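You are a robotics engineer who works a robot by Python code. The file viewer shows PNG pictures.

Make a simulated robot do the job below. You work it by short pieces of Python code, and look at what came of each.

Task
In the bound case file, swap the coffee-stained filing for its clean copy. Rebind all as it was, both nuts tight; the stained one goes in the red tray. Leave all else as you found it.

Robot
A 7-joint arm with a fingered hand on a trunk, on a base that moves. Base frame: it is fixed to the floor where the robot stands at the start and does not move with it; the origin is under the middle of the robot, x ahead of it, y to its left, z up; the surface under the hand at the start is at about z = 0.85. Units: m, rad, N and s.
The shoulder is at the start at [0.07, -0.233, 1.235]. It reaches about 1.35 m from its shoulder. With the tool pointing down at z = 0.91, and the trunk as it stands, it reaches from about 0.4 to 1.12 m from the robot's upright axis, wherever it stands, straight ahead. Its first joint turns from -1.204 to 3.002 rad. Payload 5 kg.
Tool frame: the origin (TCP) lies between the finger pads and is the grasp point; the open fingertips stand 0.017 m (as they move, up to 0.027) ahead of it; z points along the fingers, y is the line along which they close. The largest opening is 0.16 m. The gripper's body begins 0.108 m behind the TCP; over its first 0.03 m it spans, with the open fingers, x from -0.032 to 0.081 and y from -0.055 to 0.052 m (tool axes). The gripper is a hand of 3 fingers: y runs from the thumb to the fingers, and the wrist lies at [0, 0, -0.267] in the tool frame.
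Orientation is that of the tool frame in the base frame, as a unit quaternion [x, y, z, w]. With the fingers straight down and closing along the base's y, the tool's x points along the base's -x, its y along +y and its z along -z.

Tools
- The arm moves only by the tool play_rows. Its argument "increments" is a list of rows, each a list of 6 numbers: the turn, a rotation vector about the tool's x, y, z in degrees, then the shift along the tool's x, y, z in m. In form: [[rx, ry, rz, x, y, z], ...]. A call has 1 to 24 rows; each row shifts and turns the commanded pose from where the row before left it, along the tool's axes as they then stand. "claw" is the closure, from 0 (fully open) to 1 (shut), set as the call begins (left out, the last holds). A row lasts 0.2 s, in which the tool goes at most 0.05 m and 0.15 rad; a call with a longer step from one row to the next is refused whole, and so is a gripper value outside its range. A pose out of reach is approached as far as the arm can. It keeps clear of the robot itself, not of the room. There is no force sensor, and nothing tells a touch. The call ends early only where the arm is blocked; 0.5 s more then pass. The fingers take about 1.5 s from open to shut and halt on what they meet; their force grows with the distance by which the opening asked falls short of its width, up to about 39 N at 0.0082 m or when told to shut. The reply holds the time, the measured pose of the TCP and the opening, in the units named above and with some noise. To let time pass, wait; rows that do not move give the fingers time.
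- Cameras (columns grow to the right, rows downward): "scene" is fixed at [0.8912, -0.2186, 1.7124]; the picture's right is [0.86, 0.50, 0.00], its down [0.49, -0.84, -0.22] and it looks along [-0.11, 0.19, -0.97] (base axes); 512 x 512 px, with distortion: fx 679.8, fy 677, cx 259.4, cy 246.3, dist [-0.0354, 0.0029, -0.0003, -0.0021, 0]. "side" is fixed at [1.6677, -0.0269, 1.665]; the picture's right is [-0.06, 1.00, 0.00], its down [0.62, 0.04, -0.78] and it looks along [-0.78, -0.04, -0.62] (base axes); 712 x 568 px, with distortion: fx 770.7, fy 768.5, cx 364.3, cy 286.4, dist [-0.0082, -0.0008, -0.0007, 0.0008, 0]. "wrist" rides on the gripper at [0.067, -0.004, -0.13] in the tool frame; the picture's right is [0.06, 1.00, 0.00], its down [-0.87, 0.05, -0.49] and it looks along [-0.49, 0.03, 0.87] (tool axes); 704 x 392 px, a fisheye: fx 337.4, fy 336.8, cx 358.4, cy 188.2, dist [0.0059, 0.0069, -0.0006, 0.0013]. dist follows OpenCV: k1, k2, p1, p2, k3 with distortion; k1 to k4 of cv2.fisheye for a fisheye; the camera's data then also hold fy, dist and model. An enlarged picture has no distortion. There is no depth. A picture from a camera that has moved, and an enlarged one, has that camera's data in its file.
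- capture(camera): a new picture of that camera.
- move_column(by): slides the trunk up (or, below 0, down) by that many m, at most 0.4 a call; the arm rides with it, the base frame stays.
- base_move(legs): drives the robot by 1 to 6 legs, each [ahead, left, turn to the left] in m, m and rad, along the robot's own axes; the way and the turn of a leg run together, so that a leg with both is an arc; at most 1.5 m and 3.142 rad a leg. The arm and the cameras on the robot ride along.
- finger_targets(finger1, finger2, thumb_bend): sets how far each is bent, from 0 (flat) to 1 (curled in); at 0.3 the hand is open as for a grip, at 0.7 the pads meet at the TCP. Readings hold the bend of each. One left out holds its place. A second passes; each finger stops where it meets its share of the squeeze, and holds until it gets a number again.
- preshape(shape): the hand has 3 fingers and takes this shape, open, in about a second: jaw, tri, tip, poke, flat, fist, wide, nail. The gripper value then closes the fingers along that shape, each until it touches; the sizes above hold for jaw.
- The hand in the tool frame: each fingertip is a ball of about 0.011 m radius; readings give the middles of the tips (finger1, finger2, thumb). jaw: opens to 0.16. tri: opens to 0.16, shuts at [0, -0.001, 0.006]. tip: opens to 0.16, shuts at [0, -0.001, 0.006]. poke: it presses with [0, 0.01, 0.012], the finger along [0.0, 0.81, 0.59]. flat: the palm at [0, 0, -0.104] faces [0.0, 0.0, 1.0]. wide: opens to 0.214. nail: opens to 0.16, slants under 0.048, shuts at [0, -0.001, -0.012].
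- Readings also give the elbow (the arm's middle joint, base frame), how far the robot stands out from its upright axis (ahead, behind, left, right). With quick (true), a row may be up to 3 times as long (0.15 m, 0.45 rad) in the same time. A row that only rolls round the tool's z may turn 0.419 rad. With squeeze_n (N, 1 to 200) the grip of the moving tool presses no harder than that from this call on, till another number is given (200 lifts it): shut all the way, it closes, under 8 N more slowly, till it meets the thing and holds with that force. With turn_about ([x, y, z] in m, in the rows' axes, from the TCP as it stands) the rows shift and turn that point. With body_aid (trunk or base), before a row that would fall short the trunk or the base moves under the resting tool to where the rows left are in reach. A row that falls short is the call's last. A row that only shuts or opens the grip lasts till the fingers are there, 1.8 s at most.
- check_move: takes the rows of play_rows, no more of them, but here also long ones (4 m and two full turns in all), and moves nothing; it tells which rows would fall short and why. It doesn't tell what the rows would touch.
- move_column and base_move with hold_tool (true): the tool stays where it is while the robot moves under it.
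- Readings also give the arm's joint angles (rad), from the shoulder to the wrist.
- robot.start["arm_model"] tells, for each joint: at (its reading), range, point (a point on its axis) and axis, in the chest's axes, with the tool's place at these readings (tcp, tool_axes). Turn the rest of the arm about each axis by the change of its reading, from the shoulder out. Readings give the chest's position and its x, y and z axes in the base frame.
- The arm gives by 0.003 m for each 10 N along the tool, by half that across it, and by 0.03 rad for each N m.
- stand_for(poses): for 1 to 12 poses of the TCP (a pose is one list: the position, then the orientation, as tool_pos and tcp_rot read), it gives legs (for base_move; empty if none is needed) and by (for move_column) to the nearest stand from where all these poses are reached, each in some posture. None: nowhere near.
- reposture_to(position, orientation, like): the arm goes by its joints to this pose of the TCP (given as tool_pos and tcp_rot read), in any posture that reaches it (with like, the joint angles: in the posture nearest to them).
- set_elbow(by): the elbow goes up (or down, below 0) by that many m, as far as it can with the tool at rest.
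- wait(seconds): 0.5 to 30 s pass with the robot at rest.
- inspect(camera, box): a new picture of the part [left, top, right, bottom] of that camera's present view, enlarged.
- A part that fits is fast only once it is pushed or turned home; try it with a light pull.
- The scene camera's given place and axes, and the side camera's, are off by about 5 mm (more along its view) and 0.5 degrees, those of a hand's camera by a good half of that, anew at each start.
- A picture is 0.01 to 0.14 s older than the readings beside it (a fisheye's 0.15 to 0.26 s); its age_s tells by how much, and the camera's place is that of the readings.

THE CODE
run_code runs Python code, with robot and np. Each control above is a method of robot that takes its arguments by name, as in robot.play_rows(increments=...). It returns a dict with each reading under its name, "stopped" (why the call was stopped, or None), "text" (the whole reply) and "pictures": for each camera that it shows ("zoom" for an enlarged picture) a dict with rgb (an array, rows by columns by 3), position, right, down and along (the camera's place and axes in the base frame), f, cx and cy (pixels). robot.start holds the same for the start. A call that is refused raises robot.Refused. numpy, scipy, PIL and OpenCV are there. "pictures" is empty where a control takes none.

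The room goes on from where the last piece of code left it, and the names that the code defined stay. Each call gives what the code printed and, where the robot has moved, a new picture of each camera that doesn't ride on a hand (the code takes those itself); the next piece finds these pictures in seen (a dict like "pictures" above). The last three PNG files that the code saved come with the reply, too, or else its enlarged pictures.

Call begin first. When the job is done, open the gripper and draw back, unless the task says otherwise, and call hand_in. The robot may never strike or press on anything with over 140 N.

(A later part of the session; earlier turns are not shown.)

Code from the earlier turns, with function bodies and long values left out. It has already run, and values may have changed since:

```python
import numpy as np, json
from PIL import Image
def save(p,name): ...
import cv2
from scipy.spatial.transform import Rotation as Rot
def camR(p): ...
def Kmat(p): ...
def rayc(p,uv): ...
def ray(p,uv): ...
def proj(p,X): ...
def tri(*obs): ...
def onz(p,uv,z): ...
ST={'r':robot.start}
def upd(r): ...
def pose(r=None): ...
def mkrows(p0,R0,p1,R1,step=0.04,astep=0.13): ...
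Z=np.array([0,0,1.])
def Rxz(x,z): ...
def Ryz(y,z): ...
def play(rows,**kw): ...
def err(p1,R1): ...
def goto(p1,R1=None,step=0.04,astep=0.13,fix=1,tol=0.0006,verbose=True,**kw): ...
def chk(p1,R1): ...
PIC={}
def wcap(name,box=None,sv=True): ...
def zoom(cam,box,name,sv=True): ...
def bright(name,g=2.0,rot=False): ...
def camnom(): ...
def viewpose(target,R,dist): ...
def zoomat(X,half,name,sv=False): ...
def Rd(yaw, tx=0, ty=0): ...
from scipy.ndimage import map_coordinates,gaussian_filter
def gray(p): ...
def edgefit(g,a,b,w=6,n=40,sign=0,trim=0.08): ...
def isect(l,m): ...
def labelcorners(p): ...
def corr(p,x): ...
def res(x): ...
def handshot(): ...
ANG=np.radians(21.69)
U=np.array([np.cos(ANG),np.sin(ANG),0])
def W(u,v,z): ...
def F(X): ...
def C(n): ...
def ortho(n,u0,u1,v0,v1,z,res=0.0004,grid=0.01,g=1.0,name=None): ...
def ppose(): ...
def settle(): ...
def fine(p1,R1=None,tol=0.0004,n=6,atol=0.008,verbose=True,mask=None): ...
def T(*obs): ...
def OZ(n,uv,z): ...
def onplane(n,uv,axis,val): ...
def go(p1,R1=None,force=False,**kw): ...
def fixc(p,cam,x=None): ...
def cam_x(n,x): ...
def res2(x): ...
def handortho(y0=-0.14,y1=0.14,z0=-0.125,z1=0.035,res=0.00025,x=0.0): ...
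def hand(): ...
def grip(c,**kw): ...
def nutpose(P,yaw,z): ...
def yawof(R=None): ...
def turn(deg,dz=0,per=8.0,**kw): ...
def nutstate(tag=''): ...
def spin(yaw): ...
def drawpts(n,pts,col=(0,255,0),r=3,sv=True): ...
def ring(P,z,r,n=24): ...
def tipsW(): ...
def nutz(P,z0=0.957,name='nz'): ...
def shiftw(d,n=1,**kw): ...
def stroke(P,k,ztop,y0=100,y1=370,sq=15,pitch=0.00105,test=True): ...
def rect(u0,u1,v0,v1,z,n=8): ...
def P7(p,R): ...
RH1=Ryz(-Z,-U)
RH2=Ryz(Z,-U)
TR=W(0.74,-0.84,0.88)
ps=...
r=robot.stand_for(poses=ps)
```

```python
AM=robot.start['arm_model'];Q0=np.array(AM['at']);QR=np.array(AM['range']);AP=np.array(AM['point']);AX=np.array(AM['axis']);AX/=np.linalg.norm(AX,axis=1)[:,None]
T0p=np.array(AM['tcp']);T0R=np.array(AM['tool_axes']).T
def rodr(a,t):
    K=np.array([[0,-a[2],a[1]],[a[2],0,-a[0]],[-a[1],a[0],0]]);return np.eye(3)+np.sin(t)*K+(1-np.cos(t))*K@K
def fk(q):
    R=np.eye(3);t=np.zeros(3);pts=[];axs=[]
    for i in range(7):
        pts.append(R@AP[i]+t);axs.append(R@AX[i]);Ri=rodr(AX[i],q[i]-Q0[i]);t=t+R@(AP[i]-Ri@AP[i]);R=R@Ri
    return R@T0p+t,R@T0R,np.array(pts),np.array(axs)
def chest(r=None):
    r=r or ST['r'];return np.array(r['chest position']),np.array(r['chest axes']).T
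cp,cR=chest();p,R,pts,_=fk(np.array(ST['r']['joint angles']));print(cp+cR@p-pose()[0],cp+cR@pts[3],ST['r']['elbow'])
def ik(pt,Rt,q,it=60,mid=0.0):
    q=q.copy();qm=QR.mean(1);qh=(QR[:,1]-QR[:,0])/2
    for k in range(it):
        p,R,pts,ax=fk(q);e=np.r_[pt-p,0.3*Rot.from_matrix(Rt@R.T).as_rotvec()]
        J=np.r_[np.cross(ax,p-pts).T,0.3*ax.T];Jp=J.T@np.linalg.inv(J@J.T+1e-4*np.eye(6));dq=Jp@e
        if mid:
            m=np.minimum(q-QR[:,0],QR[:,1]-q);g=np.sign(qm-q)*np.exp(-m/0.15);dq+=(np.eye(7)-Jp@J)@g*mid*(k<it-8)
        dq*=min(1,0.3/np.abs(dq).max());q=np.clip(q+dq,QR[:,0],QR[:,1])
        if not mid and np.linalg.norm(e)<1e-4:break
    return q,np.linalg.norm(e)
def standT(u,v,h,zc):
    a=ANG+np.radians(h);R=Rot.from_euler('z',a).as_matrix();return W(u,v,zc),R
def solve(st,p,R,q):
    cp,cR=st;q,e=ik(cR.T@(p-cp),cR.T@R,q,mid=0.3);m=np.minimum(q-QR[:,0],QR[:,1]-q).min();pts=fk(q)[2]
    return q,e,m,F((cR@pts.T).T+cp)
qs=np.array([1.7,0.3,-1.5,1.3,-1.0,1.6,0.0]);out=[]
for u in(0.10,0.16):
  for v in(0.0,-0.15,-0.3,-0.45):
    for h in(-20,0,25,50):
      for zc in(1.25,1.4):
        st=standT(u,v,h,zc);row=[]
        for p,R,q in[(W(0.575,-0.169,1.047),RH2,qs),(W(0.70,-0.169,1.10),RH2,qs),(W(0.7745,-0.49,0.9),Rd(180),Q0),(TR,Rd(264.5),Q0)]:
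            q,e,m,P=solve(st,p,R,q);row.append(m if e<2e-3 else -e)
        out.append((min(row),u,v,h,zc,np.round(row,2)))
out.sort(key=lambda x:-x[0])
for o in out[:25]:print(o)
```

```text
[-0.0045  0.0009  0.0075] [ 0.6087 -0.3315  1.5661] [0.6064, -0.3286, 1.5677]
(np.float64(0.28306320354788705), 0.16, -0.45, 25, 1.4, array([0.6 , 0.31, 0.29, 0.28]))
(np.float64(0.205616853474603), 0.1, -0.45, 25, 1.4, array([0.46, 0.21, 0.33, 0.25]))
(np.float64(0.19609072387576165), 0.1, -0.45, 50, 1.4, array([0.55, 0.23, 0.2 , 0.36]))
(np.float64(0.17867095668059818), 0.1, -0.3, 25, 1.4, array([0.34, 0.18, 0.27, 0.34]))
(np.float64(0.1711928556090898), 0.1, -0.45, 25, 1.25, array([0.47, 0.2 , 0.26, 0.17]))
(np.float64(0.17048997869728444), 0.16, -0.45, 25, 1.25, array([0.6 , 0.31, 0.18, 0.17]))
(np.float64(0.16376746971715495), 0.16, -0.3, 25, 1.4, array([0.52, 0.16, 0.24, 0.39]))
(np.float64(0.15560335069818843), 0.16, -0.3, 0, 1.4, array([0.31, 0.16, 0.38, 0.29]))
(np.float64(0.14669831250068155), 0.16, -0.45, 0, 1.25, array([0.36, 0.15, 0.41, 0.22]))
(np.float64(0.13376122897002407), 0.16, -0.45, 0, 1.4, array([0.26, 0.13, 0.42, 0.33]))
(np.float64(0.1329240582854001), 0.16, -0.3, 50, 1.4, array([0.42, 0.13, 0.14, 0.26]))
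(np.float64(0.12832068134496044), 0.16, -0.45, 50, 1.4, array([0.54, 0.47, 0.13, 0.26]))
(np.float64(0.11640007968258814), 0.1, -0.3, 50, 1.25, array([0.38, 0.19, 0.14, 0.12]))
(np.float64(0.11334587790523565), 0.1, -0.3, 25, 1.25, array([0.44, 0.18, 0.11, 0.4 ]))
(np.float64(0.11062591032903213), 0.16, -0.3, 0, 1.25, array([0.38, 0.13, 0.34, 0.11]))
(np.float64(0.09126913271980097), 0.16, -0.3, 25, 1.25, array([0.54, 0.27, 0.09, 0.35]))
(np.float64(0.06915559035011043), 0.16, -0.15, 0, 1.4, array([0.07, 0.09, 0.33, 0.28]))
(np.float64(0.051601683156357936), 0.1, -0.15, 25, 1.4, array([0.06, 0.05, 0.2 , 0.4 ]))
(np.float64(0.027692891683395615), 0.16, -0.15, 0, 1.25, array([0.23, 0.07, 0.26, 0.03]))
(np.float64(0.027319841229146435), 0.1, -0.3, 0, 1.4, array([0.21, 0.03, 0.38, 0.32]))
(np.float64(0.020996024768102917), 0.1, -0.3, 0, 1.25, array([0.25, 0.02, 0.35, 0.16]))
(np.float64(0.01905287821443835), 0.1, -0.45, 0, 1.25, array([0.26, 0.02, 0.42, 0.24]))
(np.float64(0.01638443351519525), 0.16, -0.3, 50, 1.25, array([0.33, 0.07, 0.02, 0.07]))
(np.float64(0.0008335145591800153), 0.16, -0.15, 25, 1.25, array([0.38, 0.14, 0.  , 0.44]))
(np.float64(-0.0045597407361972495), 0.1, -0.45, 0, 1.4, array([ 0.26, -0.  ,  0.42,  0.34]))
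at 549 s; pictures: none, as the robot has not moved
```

```python
for uv in [(601,153),(704,162),(603,100),(553,120)]:print(OZ('t2',uv,0))
TA=W(0.615,-0.828,0.88);TB=W(0.865,-0.852,0.88)
for (u,v,h,zc) in[(0.15,-0.42,25,1.4),(0.15,-0.33,20,1.4),(0.16,-0.3,15,1.35),(0.16,-0.25,20,1.35)]:
    st=standT(u,v,h,zc);print(u,v,h,zc)
    for nm,p,R,q in[('rack',W(0.575,-0.169,1.047),RH2,qs),('rack up',W(0.575,-0.169,1.13),RH2,qs),('pre',W(0.63,-0.169,1.047),RH2,qs),('rack RH1',W(0.575,-0.169,1.047),RH1,qs),('file',W(0.7745,-0.49,0.9),Rd(180),Q0),('file0',W(0.7745,-0.49,0.9),Rd(360),Q0),('A',TA,Rd(264.5),Q0),('B',TB,Rd(264.5),Q0),('nut',W(0.553,-0.47,0.87),Rd(180),Q0)]:
        q,e,m,P=solve(st,p,R,q);print('  ',nm,'e %.4f m %.2f'%(e,m),np.round(q,2),'elbow',np.round(P[3],2),'wrist',np.round(P[4],2))
```

```text
[-0.4035 -1.0417  0.    ]
[-1.4085 -1.0939  0.    ]
[-0.4138 -1.3024  0.    ]
[-0.0995 -1.1593  0.    ]
0.15 -0.42 25 1.4
   rack e 0.0000 m 0.59 [ 1.43  0.45 -1.94  1.64 -0.88  1.41  0.26] elbow [ 0.86 -0.58  1.32] wrist [ 0.86 -0.19  1.14]
   rack up e 0.0000 m 0.60 [ 1.45  0.52 -1.8   1.73 -0.87  1.41  0.42] elbow [ 0.86 -0.62  1.33] wrist [ 0.86 -0.21  1.21]
   pre e 0.0000 m 0.45 [ 1.52  0.4  -2.1   1.53 -0.86  1.56  0.17] elbow [ 0.86 -0.55  1.36] wrist [ 0.9  -0.18  1.14]
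   rack RH1 e 0.0000 m 0.36 [ 1.55  0.44 -2.21  1.69 -0.14  1.45 -2.36] elbow [ 0.87 -0.57  1.37] wrist [ 0.85 -0.24  1.11]
   file e 0.0000 m 0.29 [ 1.73  1.   -2.16  2.22 -1.15 -0.19  1.59] elbow [ 0.8  -0.88  1.44] wrist [ 0.79 -0.49  1.26]
   file0 e 0.0000 m 0.29 [ 1.73  1.   -2.16  2.22 -1.15 -0.19 -1.55] elbow [ 0.8  -0.88  1.44] wrist [ 0.79 -0.49  1.26]
   A e 0.0000 m 0.11 [ 1.2   1.87 -1.81  2.4  -1.06 -0.34 -0.62] elbow [ 0.42 -1.15  1.44] wrist [ 0.64 -0.85  1.24]
   B e 0.0000 m 0.25 [ 1.56  1.61 -1.93  1.9  -1.22 -0.12 -0.76] elbow [ 0.56 -1.1   1.39] wrist [ 0.87 -0.86  1.24]
   nut e 0.0341 m 0.00 [ 1.58  0.74 -2.24  2.51 -1.16 -0.54  2.14] elbow [ 0.85 -0.74  1.38] wrist [ 0.61 -0.44  1.21]
0.15 -0.33 20 1.4
   rack e 0.0000 m 0.50 [ 1.5   0.45 -2.07  1.71 -0.91  1.44  0.14] elbow [ 0.85 -0.55  1.35] wrist [ 0.85 -0.18  1.14]
   rack up e 0.0000 m 0.55 [ 1.54  0.54 -1.94  1.81 -0.89  1.45  0.32] elbow [ 0.85 -0.59  1.37] wrist [ 0.85 -0.2   1.22]
   pre e 0.0000 m 0.32 [ 1.61  0.37 -2.24  1.6  -0.87  1.59  0.04] elbow [ 0.85 -0.51  1.4 ] wrist [ 0.89 -0.17  1.14]
   rack RH1 e 0.0000 m 0.28 [ 1.61  0.44 -2.29  1.76 -0.29  1.48 -2.56] elbow [ 0.85 -0.55  1.4 ] wrist [ 0.85 -0.22  1.13]
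   file e 0.0000 m 0.30 [ 1.73  1.08 -2.16  2.21 -1.16 -0.19  1.42] elbow [ 0.73 -0.88  1.43] wrist [ 0.79 -0.49  1.26]
   file0 e 0.0000 m 0.30 [ 1.74  1.08 -2.16  2.21 -1.16 -0.19 -1.72] elbow [ 0.73 -0.88  1.43] wrist [ 0.79 -0.49  1.26]
   A e 0.0000 m 0.23 [ 1.2   1.9  -1.78  2.28 -1.06 -0.25 -0.83] elbow [ 0.34 -1.08  1.45] wrist [ 0.63 -0.85  1.24]
   B e 0.0000 m 0.25 [ 1.61  1.57 -1.97  1.78 -1.22 -0.07 -0.93] elbow [ 0.51 -1.04  1.39] wrist [ 0.87 -0.86  1.24]
   nut e 0.0457 m 0.00 [ 1.55  0.94 -2.23  2.51 -1.18 -0.56  1.88] elbow [ 0.77 -0.81  1.37] wrist [ 0.63 -0.45  1.2 ]
0.16 -0.3 15 1.35
   rack e 0.0000 m 0.52 [ 1.56  0.43 -2.04  1.78 -0.9   1.47  0.2 ] elbow [ 0.84 -0.57  1.33] wrist [ 0.85 -0.19  1.14]
   rack up e 0.0000 m 0.52 [ 1.58  0.51 -1.89  1.87 -0.88  1.49  0.39] elbow [ 0.83 -0.61  1.35] wrist [ 0.85 -0.2   1.22]
   pre e 0.0000 m 0.35 [ 1.67  0.35 -2.22  1.67 -0.84  1.61  0.1 ] elbow [ 0.84 -0.52  1.39] wrist [ 0.89 -0.18  1.14]
   rack RH1 e 0.0000 m 0.30 [ 1.67  0.41 -2.27  1.82 -0.25  1.5  -2.48] elbow [ 0.84 -0.56  1.38] wrist [ 0.85 -0.23  1.12]
   file e 0.0000 m 0.27 [ 1.86  1.03 -2.19  2.24 -1.19 -0.1   1.41] elbow [ 0.7  -0.88  1.42] wrist [ 0.78 -0.49  1.26]
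   file0 e 0.0000 m 0.27 [ 1.86  1.03 -2.19  2.24 -1.19 -0.1  -1.73] elbow [ 0.7  -0.88  1.42] wrist [ 0.78 -0.49  1.26]
   A e 0.0000 m 0.22 [ 1.03  1.88 -1.5   2.29 -1.13 -0.16 -0.83] elbow [ 0.31 -1.06  1.42] wrist [ 0.62 -0.84  1.24]
   B e 0.0000 m 0.15 [ 1.8   1.51 -2.07  1.77 -1.31 -0.04 -0.96] elbow [ 0.49 -1.03  1.35] wrist [ 0.87 -0.85  1.24]
   nut e 0.0900 m 0.00 [ 1.71  0.93 -2.25  2.51 -1.2  -0.45  1.87] elbow [ 0.74 -0.83  1.38] wrist [ 0.65 -0.46  1.2 ]
0.16 -0.25 20 1.35
   rack e 0.0000 m 0.48 [ 1.58  0.61 -2.09  1.88 -0.95  1.43  0.13] elbow [ 0.85 -0.56  1.34] wrist [ 0.85 -0.18  1.14]
   rack up e 0.0000 m 0.54 [ 1.61  0.69 -1.94  1.97 -0.91  1.47  0.33] elbow [ 0.84 -0.6   1.36] wrist [ 0.85 -0.2   1.22]
   pre e 0.0000 m 0.29 [ 1.71  0.5  -2.28  1.77 -0.96  1.58 -0.05] elbow [ 0.86 -0.5   1.4 ] wrist [ 0.9  -0.16  1.14]
   rack RH1 e 0.0000 m 0.25 [ 1.72  0.57 -2.32  1.92 -0.44  1.47 -2.69] elbow [ 0.85 -0.54  1.4 ] wrist [ 0.85 -0.21  1.13]
   file e 0.0000 m 0.20 [ 1.89  1.28 -2.2   2.27 -1.26 -0.13  1.3 ] elbow [ 0.66 -0.88  1.39] wrist [ 0.79 -0.49  1.26]
   file0 e 0.0000 m 0.20 [ 1.89  1.28 -2.2   2.28 -1.26 -0.13 -1.85] elbow [ 0.66 -0.88  1.39] wrist [ 0.79 -0.49  1.26]
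   A e 0.0000 m 0.29 [ 1.03  2.05 -1.6   2.23 -1.02 -0.1  -0.98] elbow [ 0.3  -1.    1.47] wrist [ 0.62 -0.84  1.24]
   B e 0.0000 m 0.16 [ 1.41  1.67 -1.68  1.72 -1.31 -0.02 -1.08] elbow [ 0.47 -0.98  1.35] wrist [ 0.87 -0.85  1.24]
   nut e 0.1105 m 0.00 [ 1.68  1.27 -2.23  2.51 -1.27 -0.47  1.69] elbow [ 0.66 -0.87  1.35] wrist [ 0.66 -0.48  1.19]
at 549 s; pictures: none, as the robot has not moved
```

```python
upd(robot.preshape(shape='wide'))
for nm,p in[('A',TA),('B',TB),('Bup',TB+[0,0,0.1])]:print(nm,chk(p,Rd(264.5)).split('\n')[0])
go(W(0.74,-0.84,1.05),Rd(264.5,0,15));print(F(ST['r']['elbow']))
wcap('t3')
TC=[(0.9033,-0.9855),(0.9266,-0.7304),(0.5772,-0.695),(0.5547,-0.9539)]
for i,c in enumerate(TC):zoomat(W(*c,0.882),45,f'ta{i}')
go(W(0.74,-0.80,1.0),Rd(264.5,0,-15));wcap('t4')
for i,c in enumerate(TC):zoomat(W(*c,0.882),45,f'tb{i}')
def sheet(rows,name,sc=0.5,g=1.0):
    im=np.vstack([np.hstack([cv2.resize(np.asarray(PIC[n]['rgb']),None,fx=sc,fy=sc,interpolation=cv2.INTER_AREA) for n in r]) for r in rows])
    Image.fromarray(((im/255.)**(1/g)*255).astype(np.uint8)).save(name+'.png')
sheet([[f'ta{i}' for i in range(4)],[f'tb{i}' for i in range(4)]],'tt',g=1.3)
```

```text
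A every row is in reach
B would fall short: row 1 (row 1: joint 3 at its end (1 is at the shoulder); short by 0.119 m and 0.017 rad; the last pose is in reach with the trunk moved by -0.15 m; with body_aid the robot looks for a place from which the rows are in reach)
Bup would fall short: row 1 (row 1: joint 3 at its end (1 is at the shoulder); short by 0.099 m and 0.017 rad; the last pose is in reach with the trunk moved by -0.05 m; with body_aid the robot looks for a place from which the rows are in reach)
t 553.1 at [ 0.7365 -0.841   1.0537] err [ 3.5  1.  -3.7] deg [ 0.29  0.06 -0.31] q [1.813, 0.536, -2.262, 1.025, -1.237, 0.204, -1.368] gap 0.2132
[ 0.338  -0.6667  1.5329]
t 555.1 at [ 0.7405 -0.7986  1.0006] err [-0.5 -1.4 -0.6] deg [-0.16  0.11  0.13] q [1.655, 0.515, -2.185, 0.686, -1.253, 0.742, -1.627] gap 0.2132
at 555 s; pictures: scene, side, t3.png, t4.png, tt.png
```

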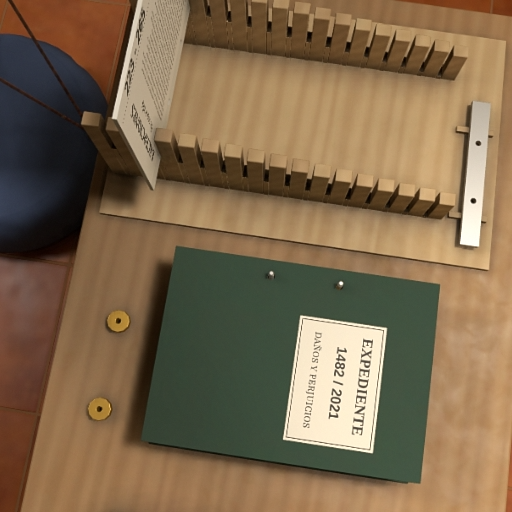

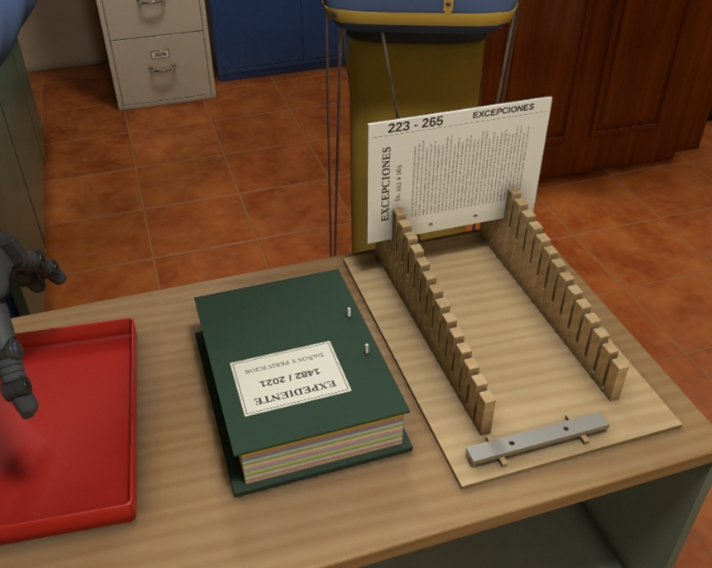

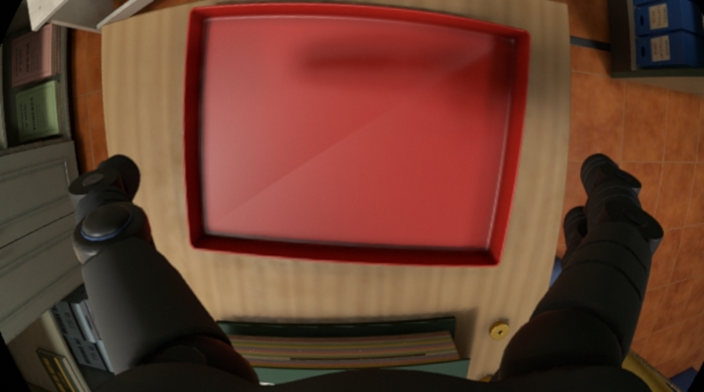

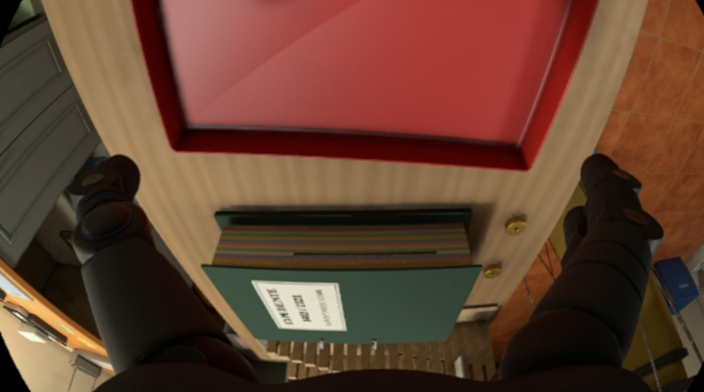

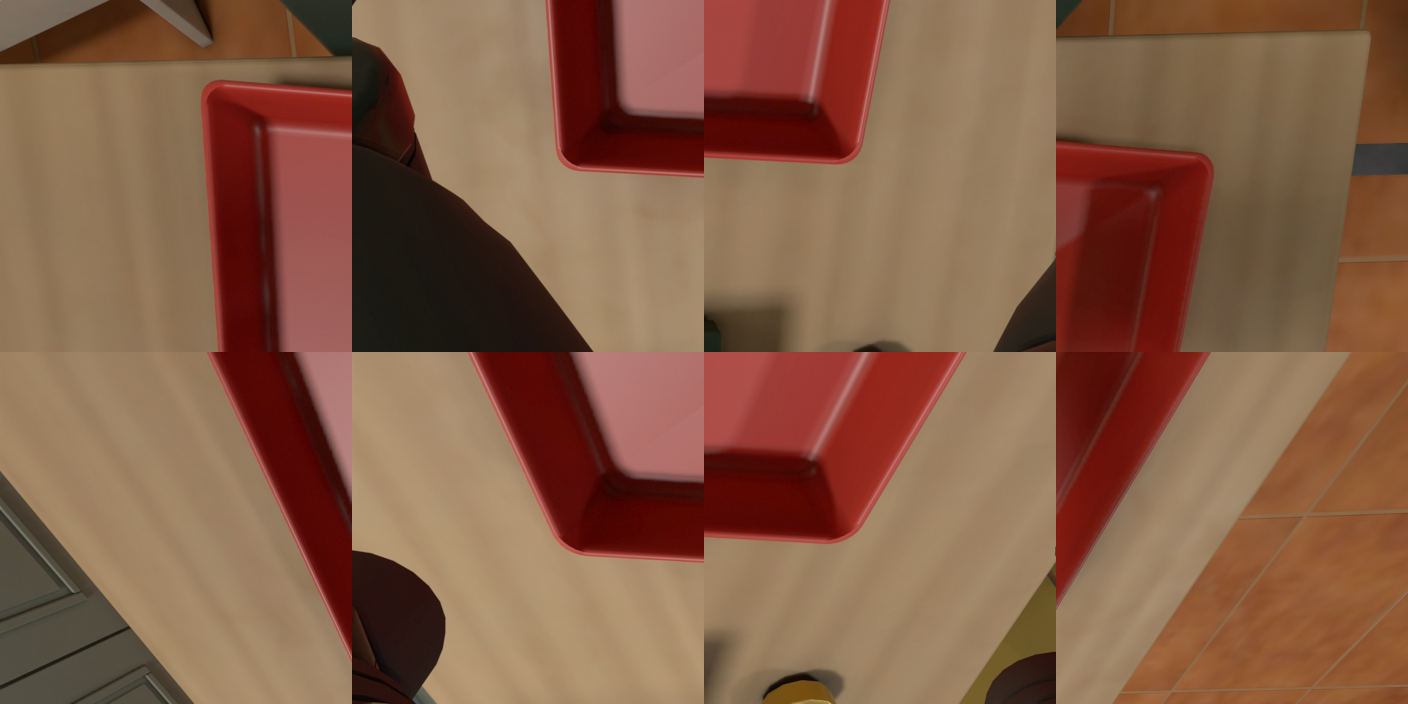

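```python
a=T(('ta1',(412.6,340)),('tb1',(424,404)));b=T(('ta2',(310,330)),('tb2',(292,386)));print(a,b)
zr=(a[0][2]+b[0][2])/2
cs=np.array([OZ('ta0',(401,157),zr),OZ('ta1',(412.6,340),zr),OZ('ta2',(310,330),zr),OZ('ta3',(321,307),zr)]);print(cs)
print(np.linalg.norm(cs-np.roll(cs,1,0),axis=1),cs.mean(0),np.degrees(np.arctan2(*(cs[1]-cs[2])[[1,0]])))
print('floor',T(('ta1',((620-352)*2,226)),('tb1',((620-352)*2,(476-352)*2))))
print(onplane('D0',(133.5,319),2,0),OZ('D0',(134,319),zr),OZ('D0',(136,520),zr))
for (u,v,h,zc) in[(0,0,-21.7,1.43),(0,0,-21.7,1.28),(0.08,-0.03,-21.7,1.35),(0.10,-0.1,-10,1.38),(0.12,-0.15,0,1.38)]:
    st=standT(u,v,h,zc);print(u,v,h,zc)
    for nm,p,R,q in[('file',W(0.7745,-0.49,0.9),Rd(180),Q0),('fileup',W(0.7745,-0.49,0.98),Rd(180),Q0),('A',TA,Rd(264.5),Q0),('B',TB,Rd(264.5),Q0),('nut',W(0.553,-0.47,0.87),Rd(180),Q0),('bar',W(0.977,-0.21,0.87),Rd(270),Q0)]:
        q,e,m,P=solve(st,p,R,q);print('  ',nm,'e %.4f m %.2f'%(e,m),np.round(q,2),'elbow',np.round(P[3],2),'wrist',np.round(P[4],2))
```

```text
(array([ 0.9233, -0.7323,  0.8886]), array([0.2, 0.2])) (array([ 0.58  , -0.6958,  0.8858]), array([0.32, 0.32]))
[[ 0.8991 -0.9865  0.8872]
 [ 0.9239 -0.7316  0.8872]
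 [ 0.5804 -0.6966  0.8872]
 [ 0.5548 -0.9532  0.8872]]
[0.3459 0.2561 0.3453 0.2578] [ 0.7396 -0.842   0.8872] -5.808747545296211
floor (array([ 0.9132, -0.742 ,  0.8585]), array([0.32, 0.32]))
[-0.4985 -0.7588  0.    ] [ 0.5865 -0.6942  0.8872] [ 0.9516 -0.7255  0.8872]
0 0 -21.7 1.43
   file e 0.0000 m 0.39 [ 1.63  0.38 -2.13  1.27 -1.07  0.21  0.55] elbow [ 0.4  -0.6   1.45] wrist [ 0.76 -0.47  1.26]
   fileup e 0.0000 m 0.37 [ 1.76  0.39 -2.16  1.34 -1.1   0.29  0.59] elbow [ 0.4  -0.6   1.51] wrist [ 0.76 -0.47  1.34]
   A e 0.0000 m 0.38 [ 1.59  0.77 -2.11  1.12 -1.09  0.24 -1.44] elbow [ 0.24 -0.74  1.42] wrist [ 0.61 -0.81  1.24]
   B e 0.2743 m 0.00 [ 1.41  0.19 -2.57  0.09 -0.06  1.31 -0.58] elbow [ 0.45 -0.52  1.32] wrist [ 0.8  -0.75  1.25]
   nut e 0.0000 m 0.40 [ 1.62  0.69 -2.11  1.85 -1.07 -0.09  0.75] elbow [ 0.27 -0.71  1.44] wrist [ 0.56 -0.48  1.23]
   bar e 0.0515 m 0.00 [ 1.45 -0.39 -2.57  0.34 -0.9   0.88 -0.83] elbow [ 0.53 -0.21  1.34] wrist [ 0.93 -0.14  1.21]
0 0 -21.7 1.28
   file e 0.0000 m 0.35 [ 1.86  0.39 -2.19  1.38 -1.12  0.36  0.61] elbow [ 0.39 -0.6   1.42] wrist [ 0.76 -0.46  1.25]
   fileup e 0.0000 m 0.32 [ 1.98  0.38 -2.22  1.4  -1.14  0.46  0.62] elbow [ 0.37 -0.59  1.47] wrist [ 0.75 -0.46  1.33]
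   A e 0.0000 m 0.27 [ 1.84  0.79 -2.22  1.24 -1.19  0.33 -1.41] elbow [ 0.21 -0.74  1.37] wrist [ 0.61 -0.8   1.24]
   B e 0.2529 m 0.00 [ 1.55  0.24 -2.57  0.13 -0.05  1.42 -0.57] elbow [ 0.44 -0.55  1.24] wrist [ 0.8  -0.78  1.22]
   nut e 0.0000 m 0.35 [ 1.91  0.7  -2.18  1.97 -1.12  0.09  0.84] elbow [ 0.25 -0.71  1.41] wrist [ 0.55 -0.46  1.23]
   bar e 0.0000 m 0.09 [ 1.66 -0.31 -2.39  0.52 -1.14  0.77 -0.98] elbow [ 0.54 -0.25  1.3 ] wrist [ 0.94 -0.16  1.2 ]
0.08 -0.03 -21.7 1.35
   file e 0.0000 m 0.38 [ 1.79  0.49 -2.15  1.61 -1.09  0.18  0.73] elbow [ 0.43 -0.67  1.45] wrist [ 0.76 -0.48  1.26]
   fileup e 0.0000 m 0.36 [ 1.92  0.49 -2.18  1.65 -1.11  0.28  0.75] elbow [ 0.42 -0.67  1.51] wrist [ 0.76 -0.47  1.34]
   A e 0.0000 m 0.31 [ 1.77  0.94 -2.16  1.47 -1.15  0.16 -1.33] elbow [ 0.22 -0.8   1.4 ] wrist [ 0.61 -0.81  1.24]
   B e 0.0000 m 0.20 [ 1.56  0.32 -2.36  0.42 -1.17  0.71 -1.6 ] elbow [ 0.5  -0.61  1.32] wrist [ 0.87 -0.79  1.22]
   nut e 0.0000 m 0.35 [ 1.78  0.76 -2.16  2.12 -1.11 -0.09  0.91] elbow [ 0.31 -0.76  1.42] wrist [ 0.56 -0.48  1.23]
   bar e 0.0000 m 0.28 [ 1.66 -0.13 -2.14  0.97 -1.12  0.4  -0.79] elbow [ 0.61 -0.38  1.38] wrist [ 0.95 -0.18  1.22]
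0.1 -0.1 -10 1.38
   file e 0.0000 m 0.37 [ 1.77  0.71 -2.15  1.81 -1.1   0.05  0.89] elbow [ 0.5  -0.75  1.45] wrist [ 0.77 -0.49  1.26]
   fileup e 0.0000 m 0.34 [ 1.91  0.71 -2.19  1.86 -1.13  0.14  0.93] elbow [ 0.48 -0.75  1.51] wrist [ 0.76 -0.48  1.34]
   A e 0.0000 m 0.28 [ 1.75  1.27 -2.13  1.72 -1.19  0.   -1.22] elbow [ 0.22 -0.89  1.4 ] wrist [ 0.61 -0.83  1.24]
   B e 0.0000 m 0.33 [ 1.65  0.79 -2.15  1.04 -1.13  0.31 -1.35] elbow [ 0.47 -0.78  1.4 ] wrist [ 0.86 -0.82  1.24]
   nut e 0.0000 m 0.23 [ 1.7   0.93 -2.16  2.28 -1.14 -0.24  1.1 ] elbow [ 0.4  -0.83  1.41] wrist [ 0.57 -0.48  1.23]
   bar e 0.0000 m 0.39 [ 1.66  0.09 -2.13  1.21 -1.07  0.28 -0.59] elbow [ 0.67 -0.46  1.41] wrist [ 0.96 -0.2   1.23]
0.12 -0.15 0 1.38
   file e 0.0000 m 0.33 [ 1.78  0.91 -2.16  1.98 -1.13 -0.04  1.02] elbow [ 0.55 -0.8   1.44] wrist [ 0.78 -0.49  1.26]
   fileup e 0.0000 m 0.29 [ 1.95  0.91 -2.21  2.03 -1.18  0.07  1.06] elbow [ 0.53 -0.8   1.5 ] wrist [ 0.77 -0.49  1.34]
   A e 0.0000 m 0.20 [ 1.66  1.56 -1.99  1.9  -1.26 -0.1  -1.15] elbow [ 0.23 -0.94  1.37] wrist [ 0.62 -0.84  1.24]
   B e 0.0000 m 0.31 [ 1.7   1.1  -2.14  1.32 -1.16  0.17 -1.23] elbow [ 0.47 -0.87  1.4 ] wrist [ 0.86 -0.84  1.24]
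   nut e 0.0000 m 0.10 [ 1.67  1.07 -2.18  2.42 -1.17 -0.34  1.26] elbow [ 0.48 -0.86  1.39] wrist [ 0.58 -0.48  1.23]
   bar e 0.0000 m 0.40 [ 1.68  0.28 -2.13  1.39 -1.06  0.2  -0.44] elbow [ 0.73 -0.5   1.42] wrist [ 0.96 -0.2   1.23]
at 555 s; pictures: none, as the robot has not moved
```

```python
TRC=np.array([0.7396,-0.842]);TRA=-5.8;ZRIM=0.887
go(W(0.80,-0.55,1.12),Rd(225));go(W(0.80,-0.50,1.10),Rd(180))
def drive(u,v,h):
    x,y,th=ST['r']['robot x, y, heading'];t=W(u,v,0)[:2]-[x,y];a=ANG+np.radians(h)-th
    l=[float(np.cos(th)*t[0]+np.sin(th)*t[1]),float(-np.sin(th)*t[0]+np.cos(th)*t[1])]
    r=upd(robot.base_move(legs=[[l[0],l[1],0.0],[0.0,0.0,float(a)]],hold_tool=True));settle()
    x,y,th=r['robot x, y, heading'];print('base',F([x,y,0]),np.degrees(th-ANG),'tool',F(pose()[0]),r['joint angles'],'elbow',F(r['elbow']))
drive(0.10,-0.10,-10)
r=upd(robot.move_column(by=-0.05,hold_tool=True));settle();print(r['text'])
def labelcheck(name='lc'):
    p=zoomat(W(0.8243,-0.5065,0.9322),125,name,True);q=labelcorners(C(name))
    X=np.array([OZ(name,c,0.9322) for c in q]);print(X.mean(0),np.linalg.norm(X-np.roll(X,1,0),axis=1),np.degrees(np.arctan2(*(X[1]+X[2]-X[0]-X[3])[[1,0]])))
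go(viewpose(W(0.8243,-0.5065,0.9322),Rd(180),0.27),Rd(180));labelcheck()
zoom('scene',[250,285,420,475],'sl2',False)
```

```text
t 557.6 at [ 0.7997 -0.5493  1.1206] err [ 0.3 -0.7 -0.6] deg [ 0.14 -0.09 -0.15] q [1.878, 0.421, -2.08, 1.26, -1.292, 0.37, -0.342] gap 0.2132
t 560.4 at [ 0.8018 -0.4993  1.0986] err [-1.8 -0.7  1.4] deg [-0.13 -0.09  0.13] q [1.845, 0.391, -2.046, 1.307, -1.281, 0.335, 0.527] gap 0.2132
base [ 0.1045 -0.1039  0.    ] -10.05895675884429 tool [ 0.8017 -0.4981  1.1003] [1.922, 0.744, -2.019, 1.85, -1.297, 0.182, 0.902] elbow [ 0.4805 -0.7654  1.5663]
t: 567.9
tool_pos: [0.9287, -0.1675, 1.0998]
tcp_rot: [-0.189, 0.982, 0.003, 0.002]
finger_gap: 0.2132
shape: wide
bend: [0.09, 0.08, 0.0]
fingertips: [[0.015, 0.1179, -0.0108], [-0.015, 0.1181, -0.012], [-0.0007, -0.1191, -0.016]]
joint angles: [1.981, 0.745, -1.997, 1.852, -1.349, 0.241, 0.897]
elbow: [0.7212, -0.5367, 1.5438]
trunk travel left (down, up): [-0.772, 0.168]
robot x, y, heading: [0.1355, -0.0579, 0.203]
stands out: [0.812, 0.28, 0.28, 0.691]
chest position: [0.1442, -0.0627, 1.3827]
chest axes: [[0.9788, 0.2049, -0.0046], [-0.2049, 0.9788, 0.0042], [0.0054, -0.0032, 1.0]]
t 569.7 at [ 0.7602 -0.5107  1.0381] err [-1.3  0.1 -0.8] deg [-0.09  0.13  0.01] q [1.962, 0.791, -2.094, 1.948, -1.251, 0.161, 0.941] gap 0.2132
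[ 0.8242 -0.5071  0.9322] [0.1399 0.0992 0.1395 0.0997] -0.0010944759230376681
at 570 s; pictures: scene, side, lc.png
```

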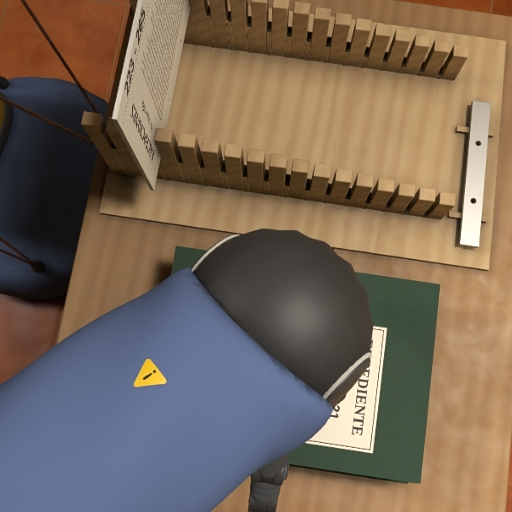

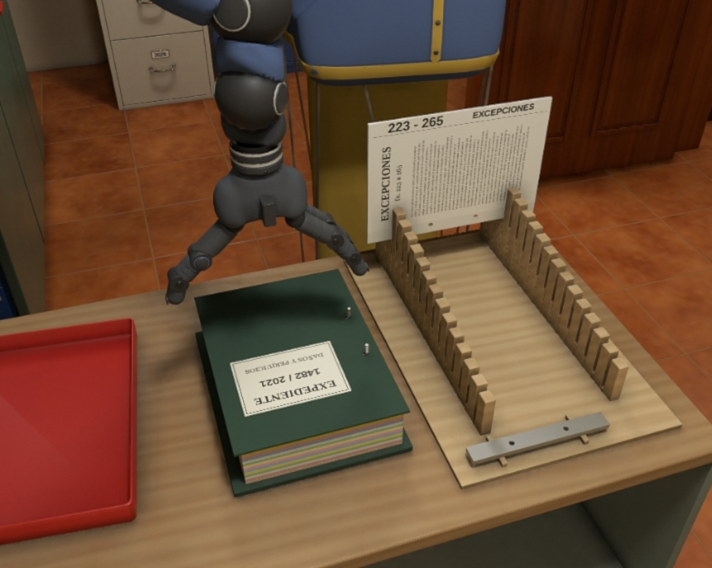

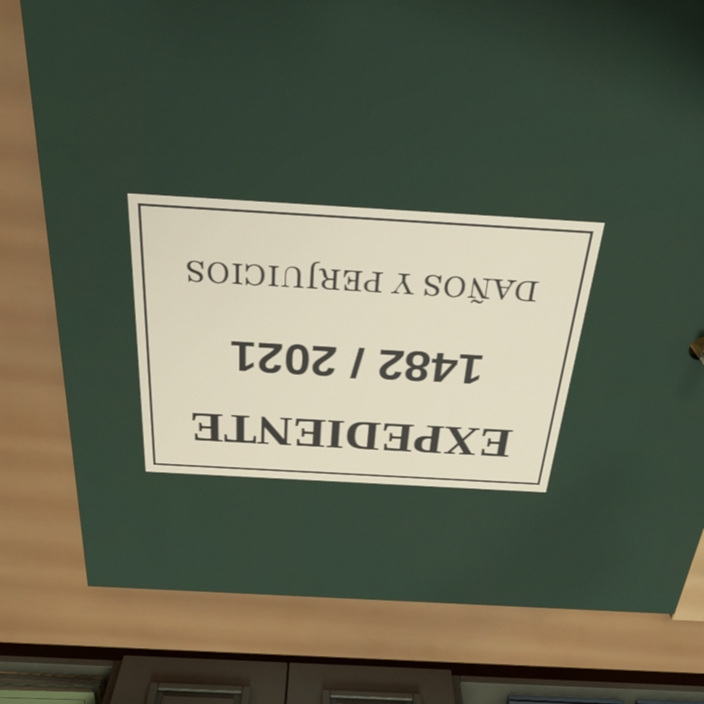

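```python
print(OZ('lc',(88,586),0.9322),OZ('lc',(671,613),0.9322))
upd(robot.preshape(shape='wide'));play([[0,0,0,0,0,0]],squeeze_n=10)
upd(robot.finger_targets(finger1=0,finger2=0));settle();hand()
go(W(0.7745,-0.4928,0.935),Rd(180),f=True)
def toolpt(n,uv,zt):
    c=C(n);p,R=PIC[n]['tp'];o,d=ray(c,uv);o=R.T@(o-p);d=R.T@d;return o+d*(zt-o[2])/d[2]
def tipviews(name='tv',half=42,sv=True,g=1.5):
    p,R=ppose();t=np.array(ST['r']['fingertips']);a=t[2]+[0,0.008,0.004];b=(t[0]+t[1])/2+[0,-0.008,0.004]
    for n,x in(('L',a),('R',b)):zoomat(p+R@x,half,name+n);PIC[name+n]['tp']=(p,R)
    if sv:sheet([[name+'L',name+'R']],name,sc=1.0,g=g)
tipviews()
zoom('side',[170,280,420,420],'g3')
```

```text
[ 0.9279 -0.6008  0.9322] [ 0.9292 -0.3789  0.9322]
fingers gap 0.2296 bend [0.01, 0.0, 0.0] tips [[0.0147, 0.1246, -0.0146], [-0.015, 0.1261, -0.0163], [-0.0007, -0.1191, -0.016]]
t 580.3 at [ 0.774  -0.4916  0.936 ] err [ 0.5 -1.2 -1. ] deg [-0.12 -0.01 -0.06] n 5 q [1.827, 0.73, -2.135, 1.883, -1.141, 0.059, 0.941] gap 0.2303
at 580 s; pictures: scene, side, tv.png, g3.png
```

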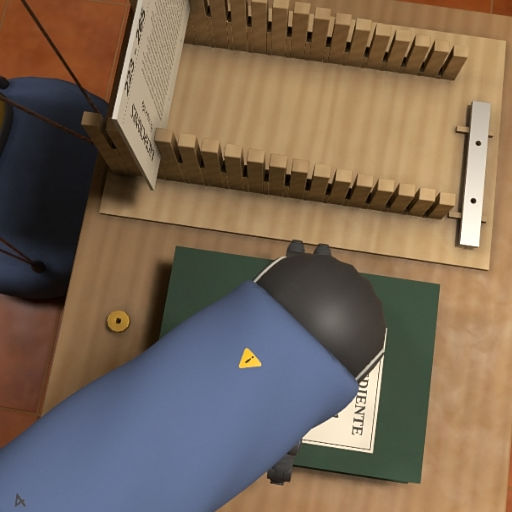

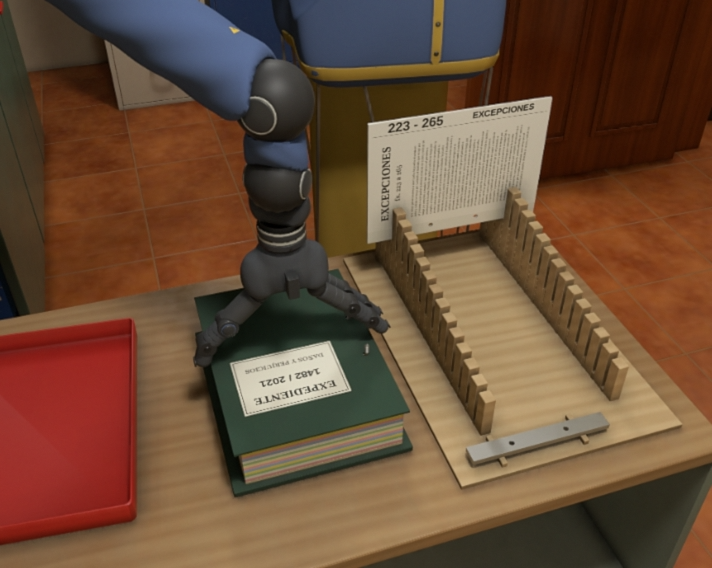

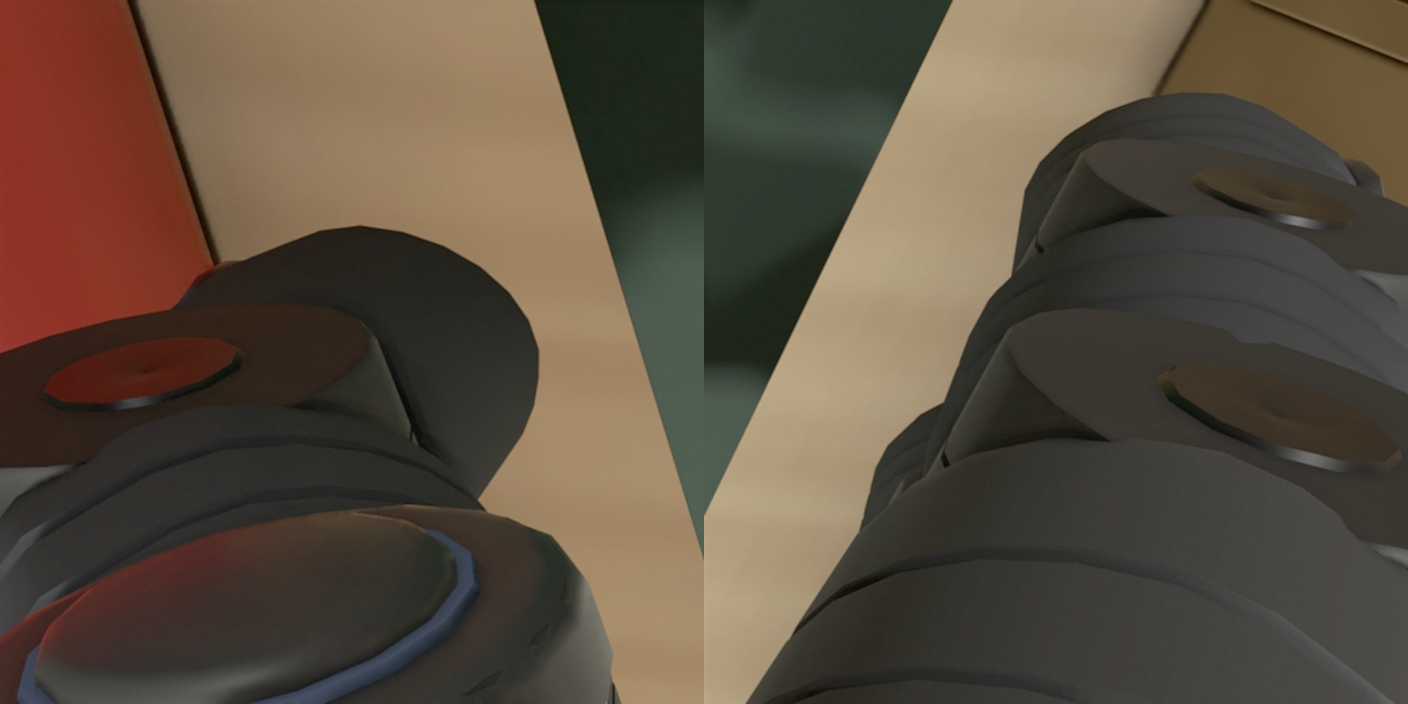

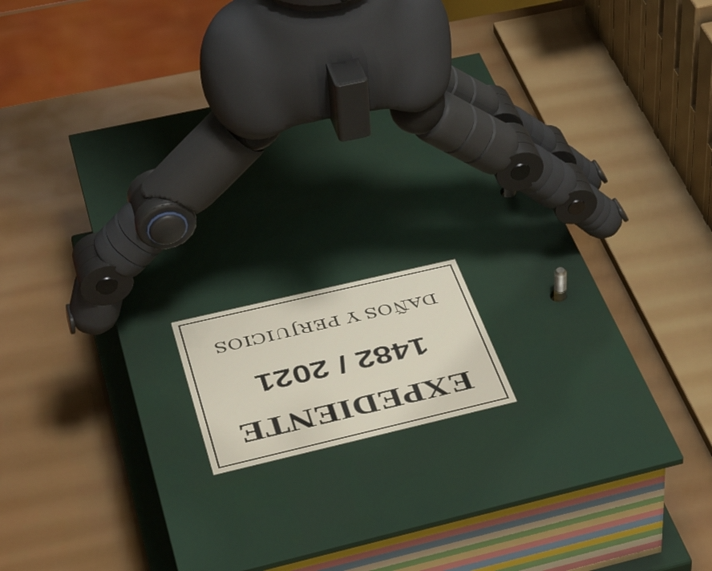

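```python
def pproj(c,X):
    if 'dist' in c:return proj(c,X)
    Xc=(np.array(X).reshape(-1,3)-c['position'])@camR(c);return np.c_[c['f']*Xc[:,0]/Xc[:,2]+c['cx'],c['f']*Xc[:,1]/Xc[:,2]+c['cy']]
def scanedge(c,P0,P1,nv,w=0.006,n=24,ds=0.0001,sig=2.5,mode='max'):
    # points along P0..P1 (world); search along nv; returns t (0..1), offset, strength
    a=np.asarray(c['rgb']).astype(float);a=255*(a/255)**0.6;s=np.arange(-w,w+1e-9,ds);out=[]
    for t in np.linspace(0,1,n):
        q=pproj(c,P0+t*(P1-P0)+s[:,None]*nv)
        if q.min()<1 or q[:,0].max()>a.shape[1]-2 or q[:,1].max()>a.shape[0]-2:continue
        v=np.stack([gaussian_filter(map_coordinates(a[...,k],[q[:,1],q[:,0]],order=1),sig) for k in range(3)],1)
        m=np.linalg.norm(np.gradient(v,axis=0),axis=1);m[:3]=0;m[-3:]=0
        if mode=='first':
            pk=[i for i in range(3,len(m)-3) if m[i]>=m[i-1] and m[i]>m[i+1] and m[i]>max(0.3*m.max(),0.8)];i=pk[0] if pk else np.argmax(m)
        else:i=np.argmax(m)
        den=m[i-1]-2*m[i]+m[i+1];out.append((t,s[i]+(0.5*(m[i-1]-m[i+1])/den*ds if den<0 else 0),m[i]))
    return np.array(out)
def robline(x,y,tol=0.0003):
    best=None
    for i in range(len(x)):
        for j in range(i+3,len(x)):
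            k=(y[j]-y[i])/(x[j]-x[i])
            if abs(k)>0.12:continue
            m=np.abs(y-y[i]-k*(x-x[i]))<tol
            if best is None or m.sum()>best.sum():best=m
    if best is None:return np.array([0,np.median(y)]),np.zeros(len(x),bool)
    return np.polyfit(x[best],y[best],1),best
def plate_edges(yc,zt,width,w=0.006,name='pe',xr=(0.028,0.085),show=True):
    p,R=ppose();res={};ims=[]
    for sd,sg in(('L',-1),('R',1)):
        y=yc+sg*width/2;A=p+R@[xr[0],y,zt];Bq=p+R@[xr[1],y,zt]
        zoomat(p+R@[(xr[0]+xr[1])/2-0.012,y,zt],95,name+sd);PIC[name+sd]['tp']=(p,R);c=C(name+sd)
        o=scanedge(c,A,Bq,R[:,1]*sg,w=w);x=xr[0]+o[:,0]*(xr[1]-xr[0]);yy=y+sg*o[:,1];co,m=robline(x,yy);res[sd]=(co,m.sum())
        if show:ims.append(drawpts(name+sd,np.array([p+R@[a,b,zt] for a,b in zip(x[m],yy[m])]+[p+R@[0,co[1],zt]]),r=2,sv=False))
    if show:Image.fromarray(((np.hstack(ims)/255.)**0.7*255).astype(np.uint8)).save(name+'.png')
    cam=R.T@(C(name+'L')['position']-p);xm=cam[0]
    yl,yr=np.polyval(res['L'][0],0.055),np.polyval(res['R'][0],0.055);k=width/(yr-yl)
    z=cam[2]+(zt-cam[2])*k;sl=(res['L'][0][0]+res['R'][0][0])/2;ym=cam[1]+((yl+yr)/2-cam[1])*k;y0=ym-sl*(cam[0]+(0.055-cam[0])*k)
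    print('plate: yc %.4f ztop %.4f yaw %.2f deg, conv %.2f deg, inl'%(y0,z,np.degrees(sl),np.degrees(res['R'][0][0]-res['L'][0][0])),res['L'][1],res['R'][1],' => world ctr',F(p+R@[0,y0,z]))
    return y0,z,sl
plate_edges(0.002,0.004,0.222)
```

```text
plate: yc 0.0021 ztop 0.0020 yaw 0.01 deg, conv 0.88 deg, inl 24 24  => world ctr [ 0.774  -0.4895  0.934 ]
at 580 s; pictures: pe.png
```

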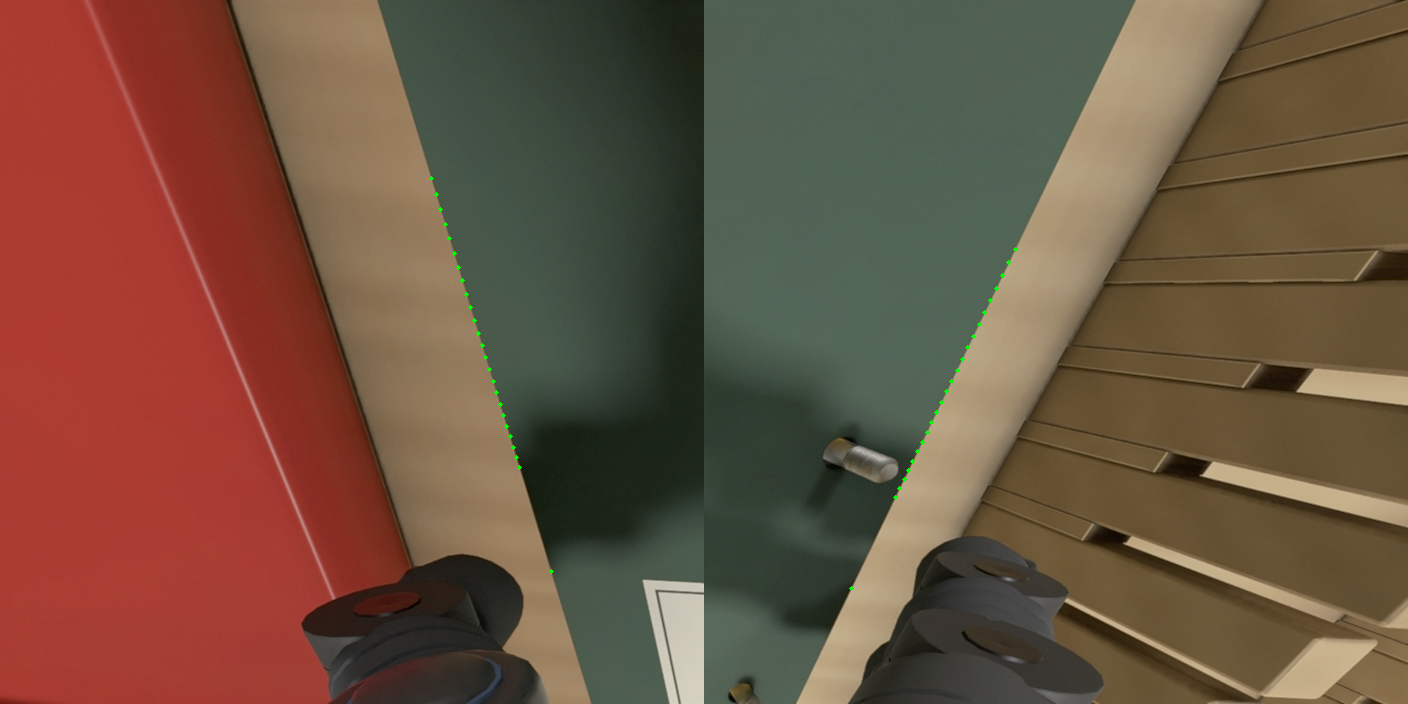

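```python
go(W(0.7745,-0.4928,0.9215),Rd(180),step=0.004,f=True);hand()
plate_edges(0.003,-0.011,0.222,show=False)
tipviews()
zoom('side',[170,280,420,420],'g3')
```

```text
t 587.2 at [ 0.7744 -0.493   0.9219] err [ 0.1  0.2 -0.4] deg [ 0.36  0.19 -0.15] n 5 q [1.806, 0.724, -2.138, 1.873, -1.134, 0.04, 0.937] gap 0.2304
fingers gap 0.2304 bend [0.0, 0.0, 0.0] tips [[0.0145, 0.1258, -0.0158], [-0.015, 0.1261, -0.0163], [-0.0007, -0.1191, -0.016]]
plate: yc 0.0050 ztop -0.0125 yaw 0.02 deg, conv 0.95 deg, inl 24 23  => world ctr [ 0.7744 -0.4879  0.9344]
at 587 s; pictures: scene, side, tv.png, g3.png
```

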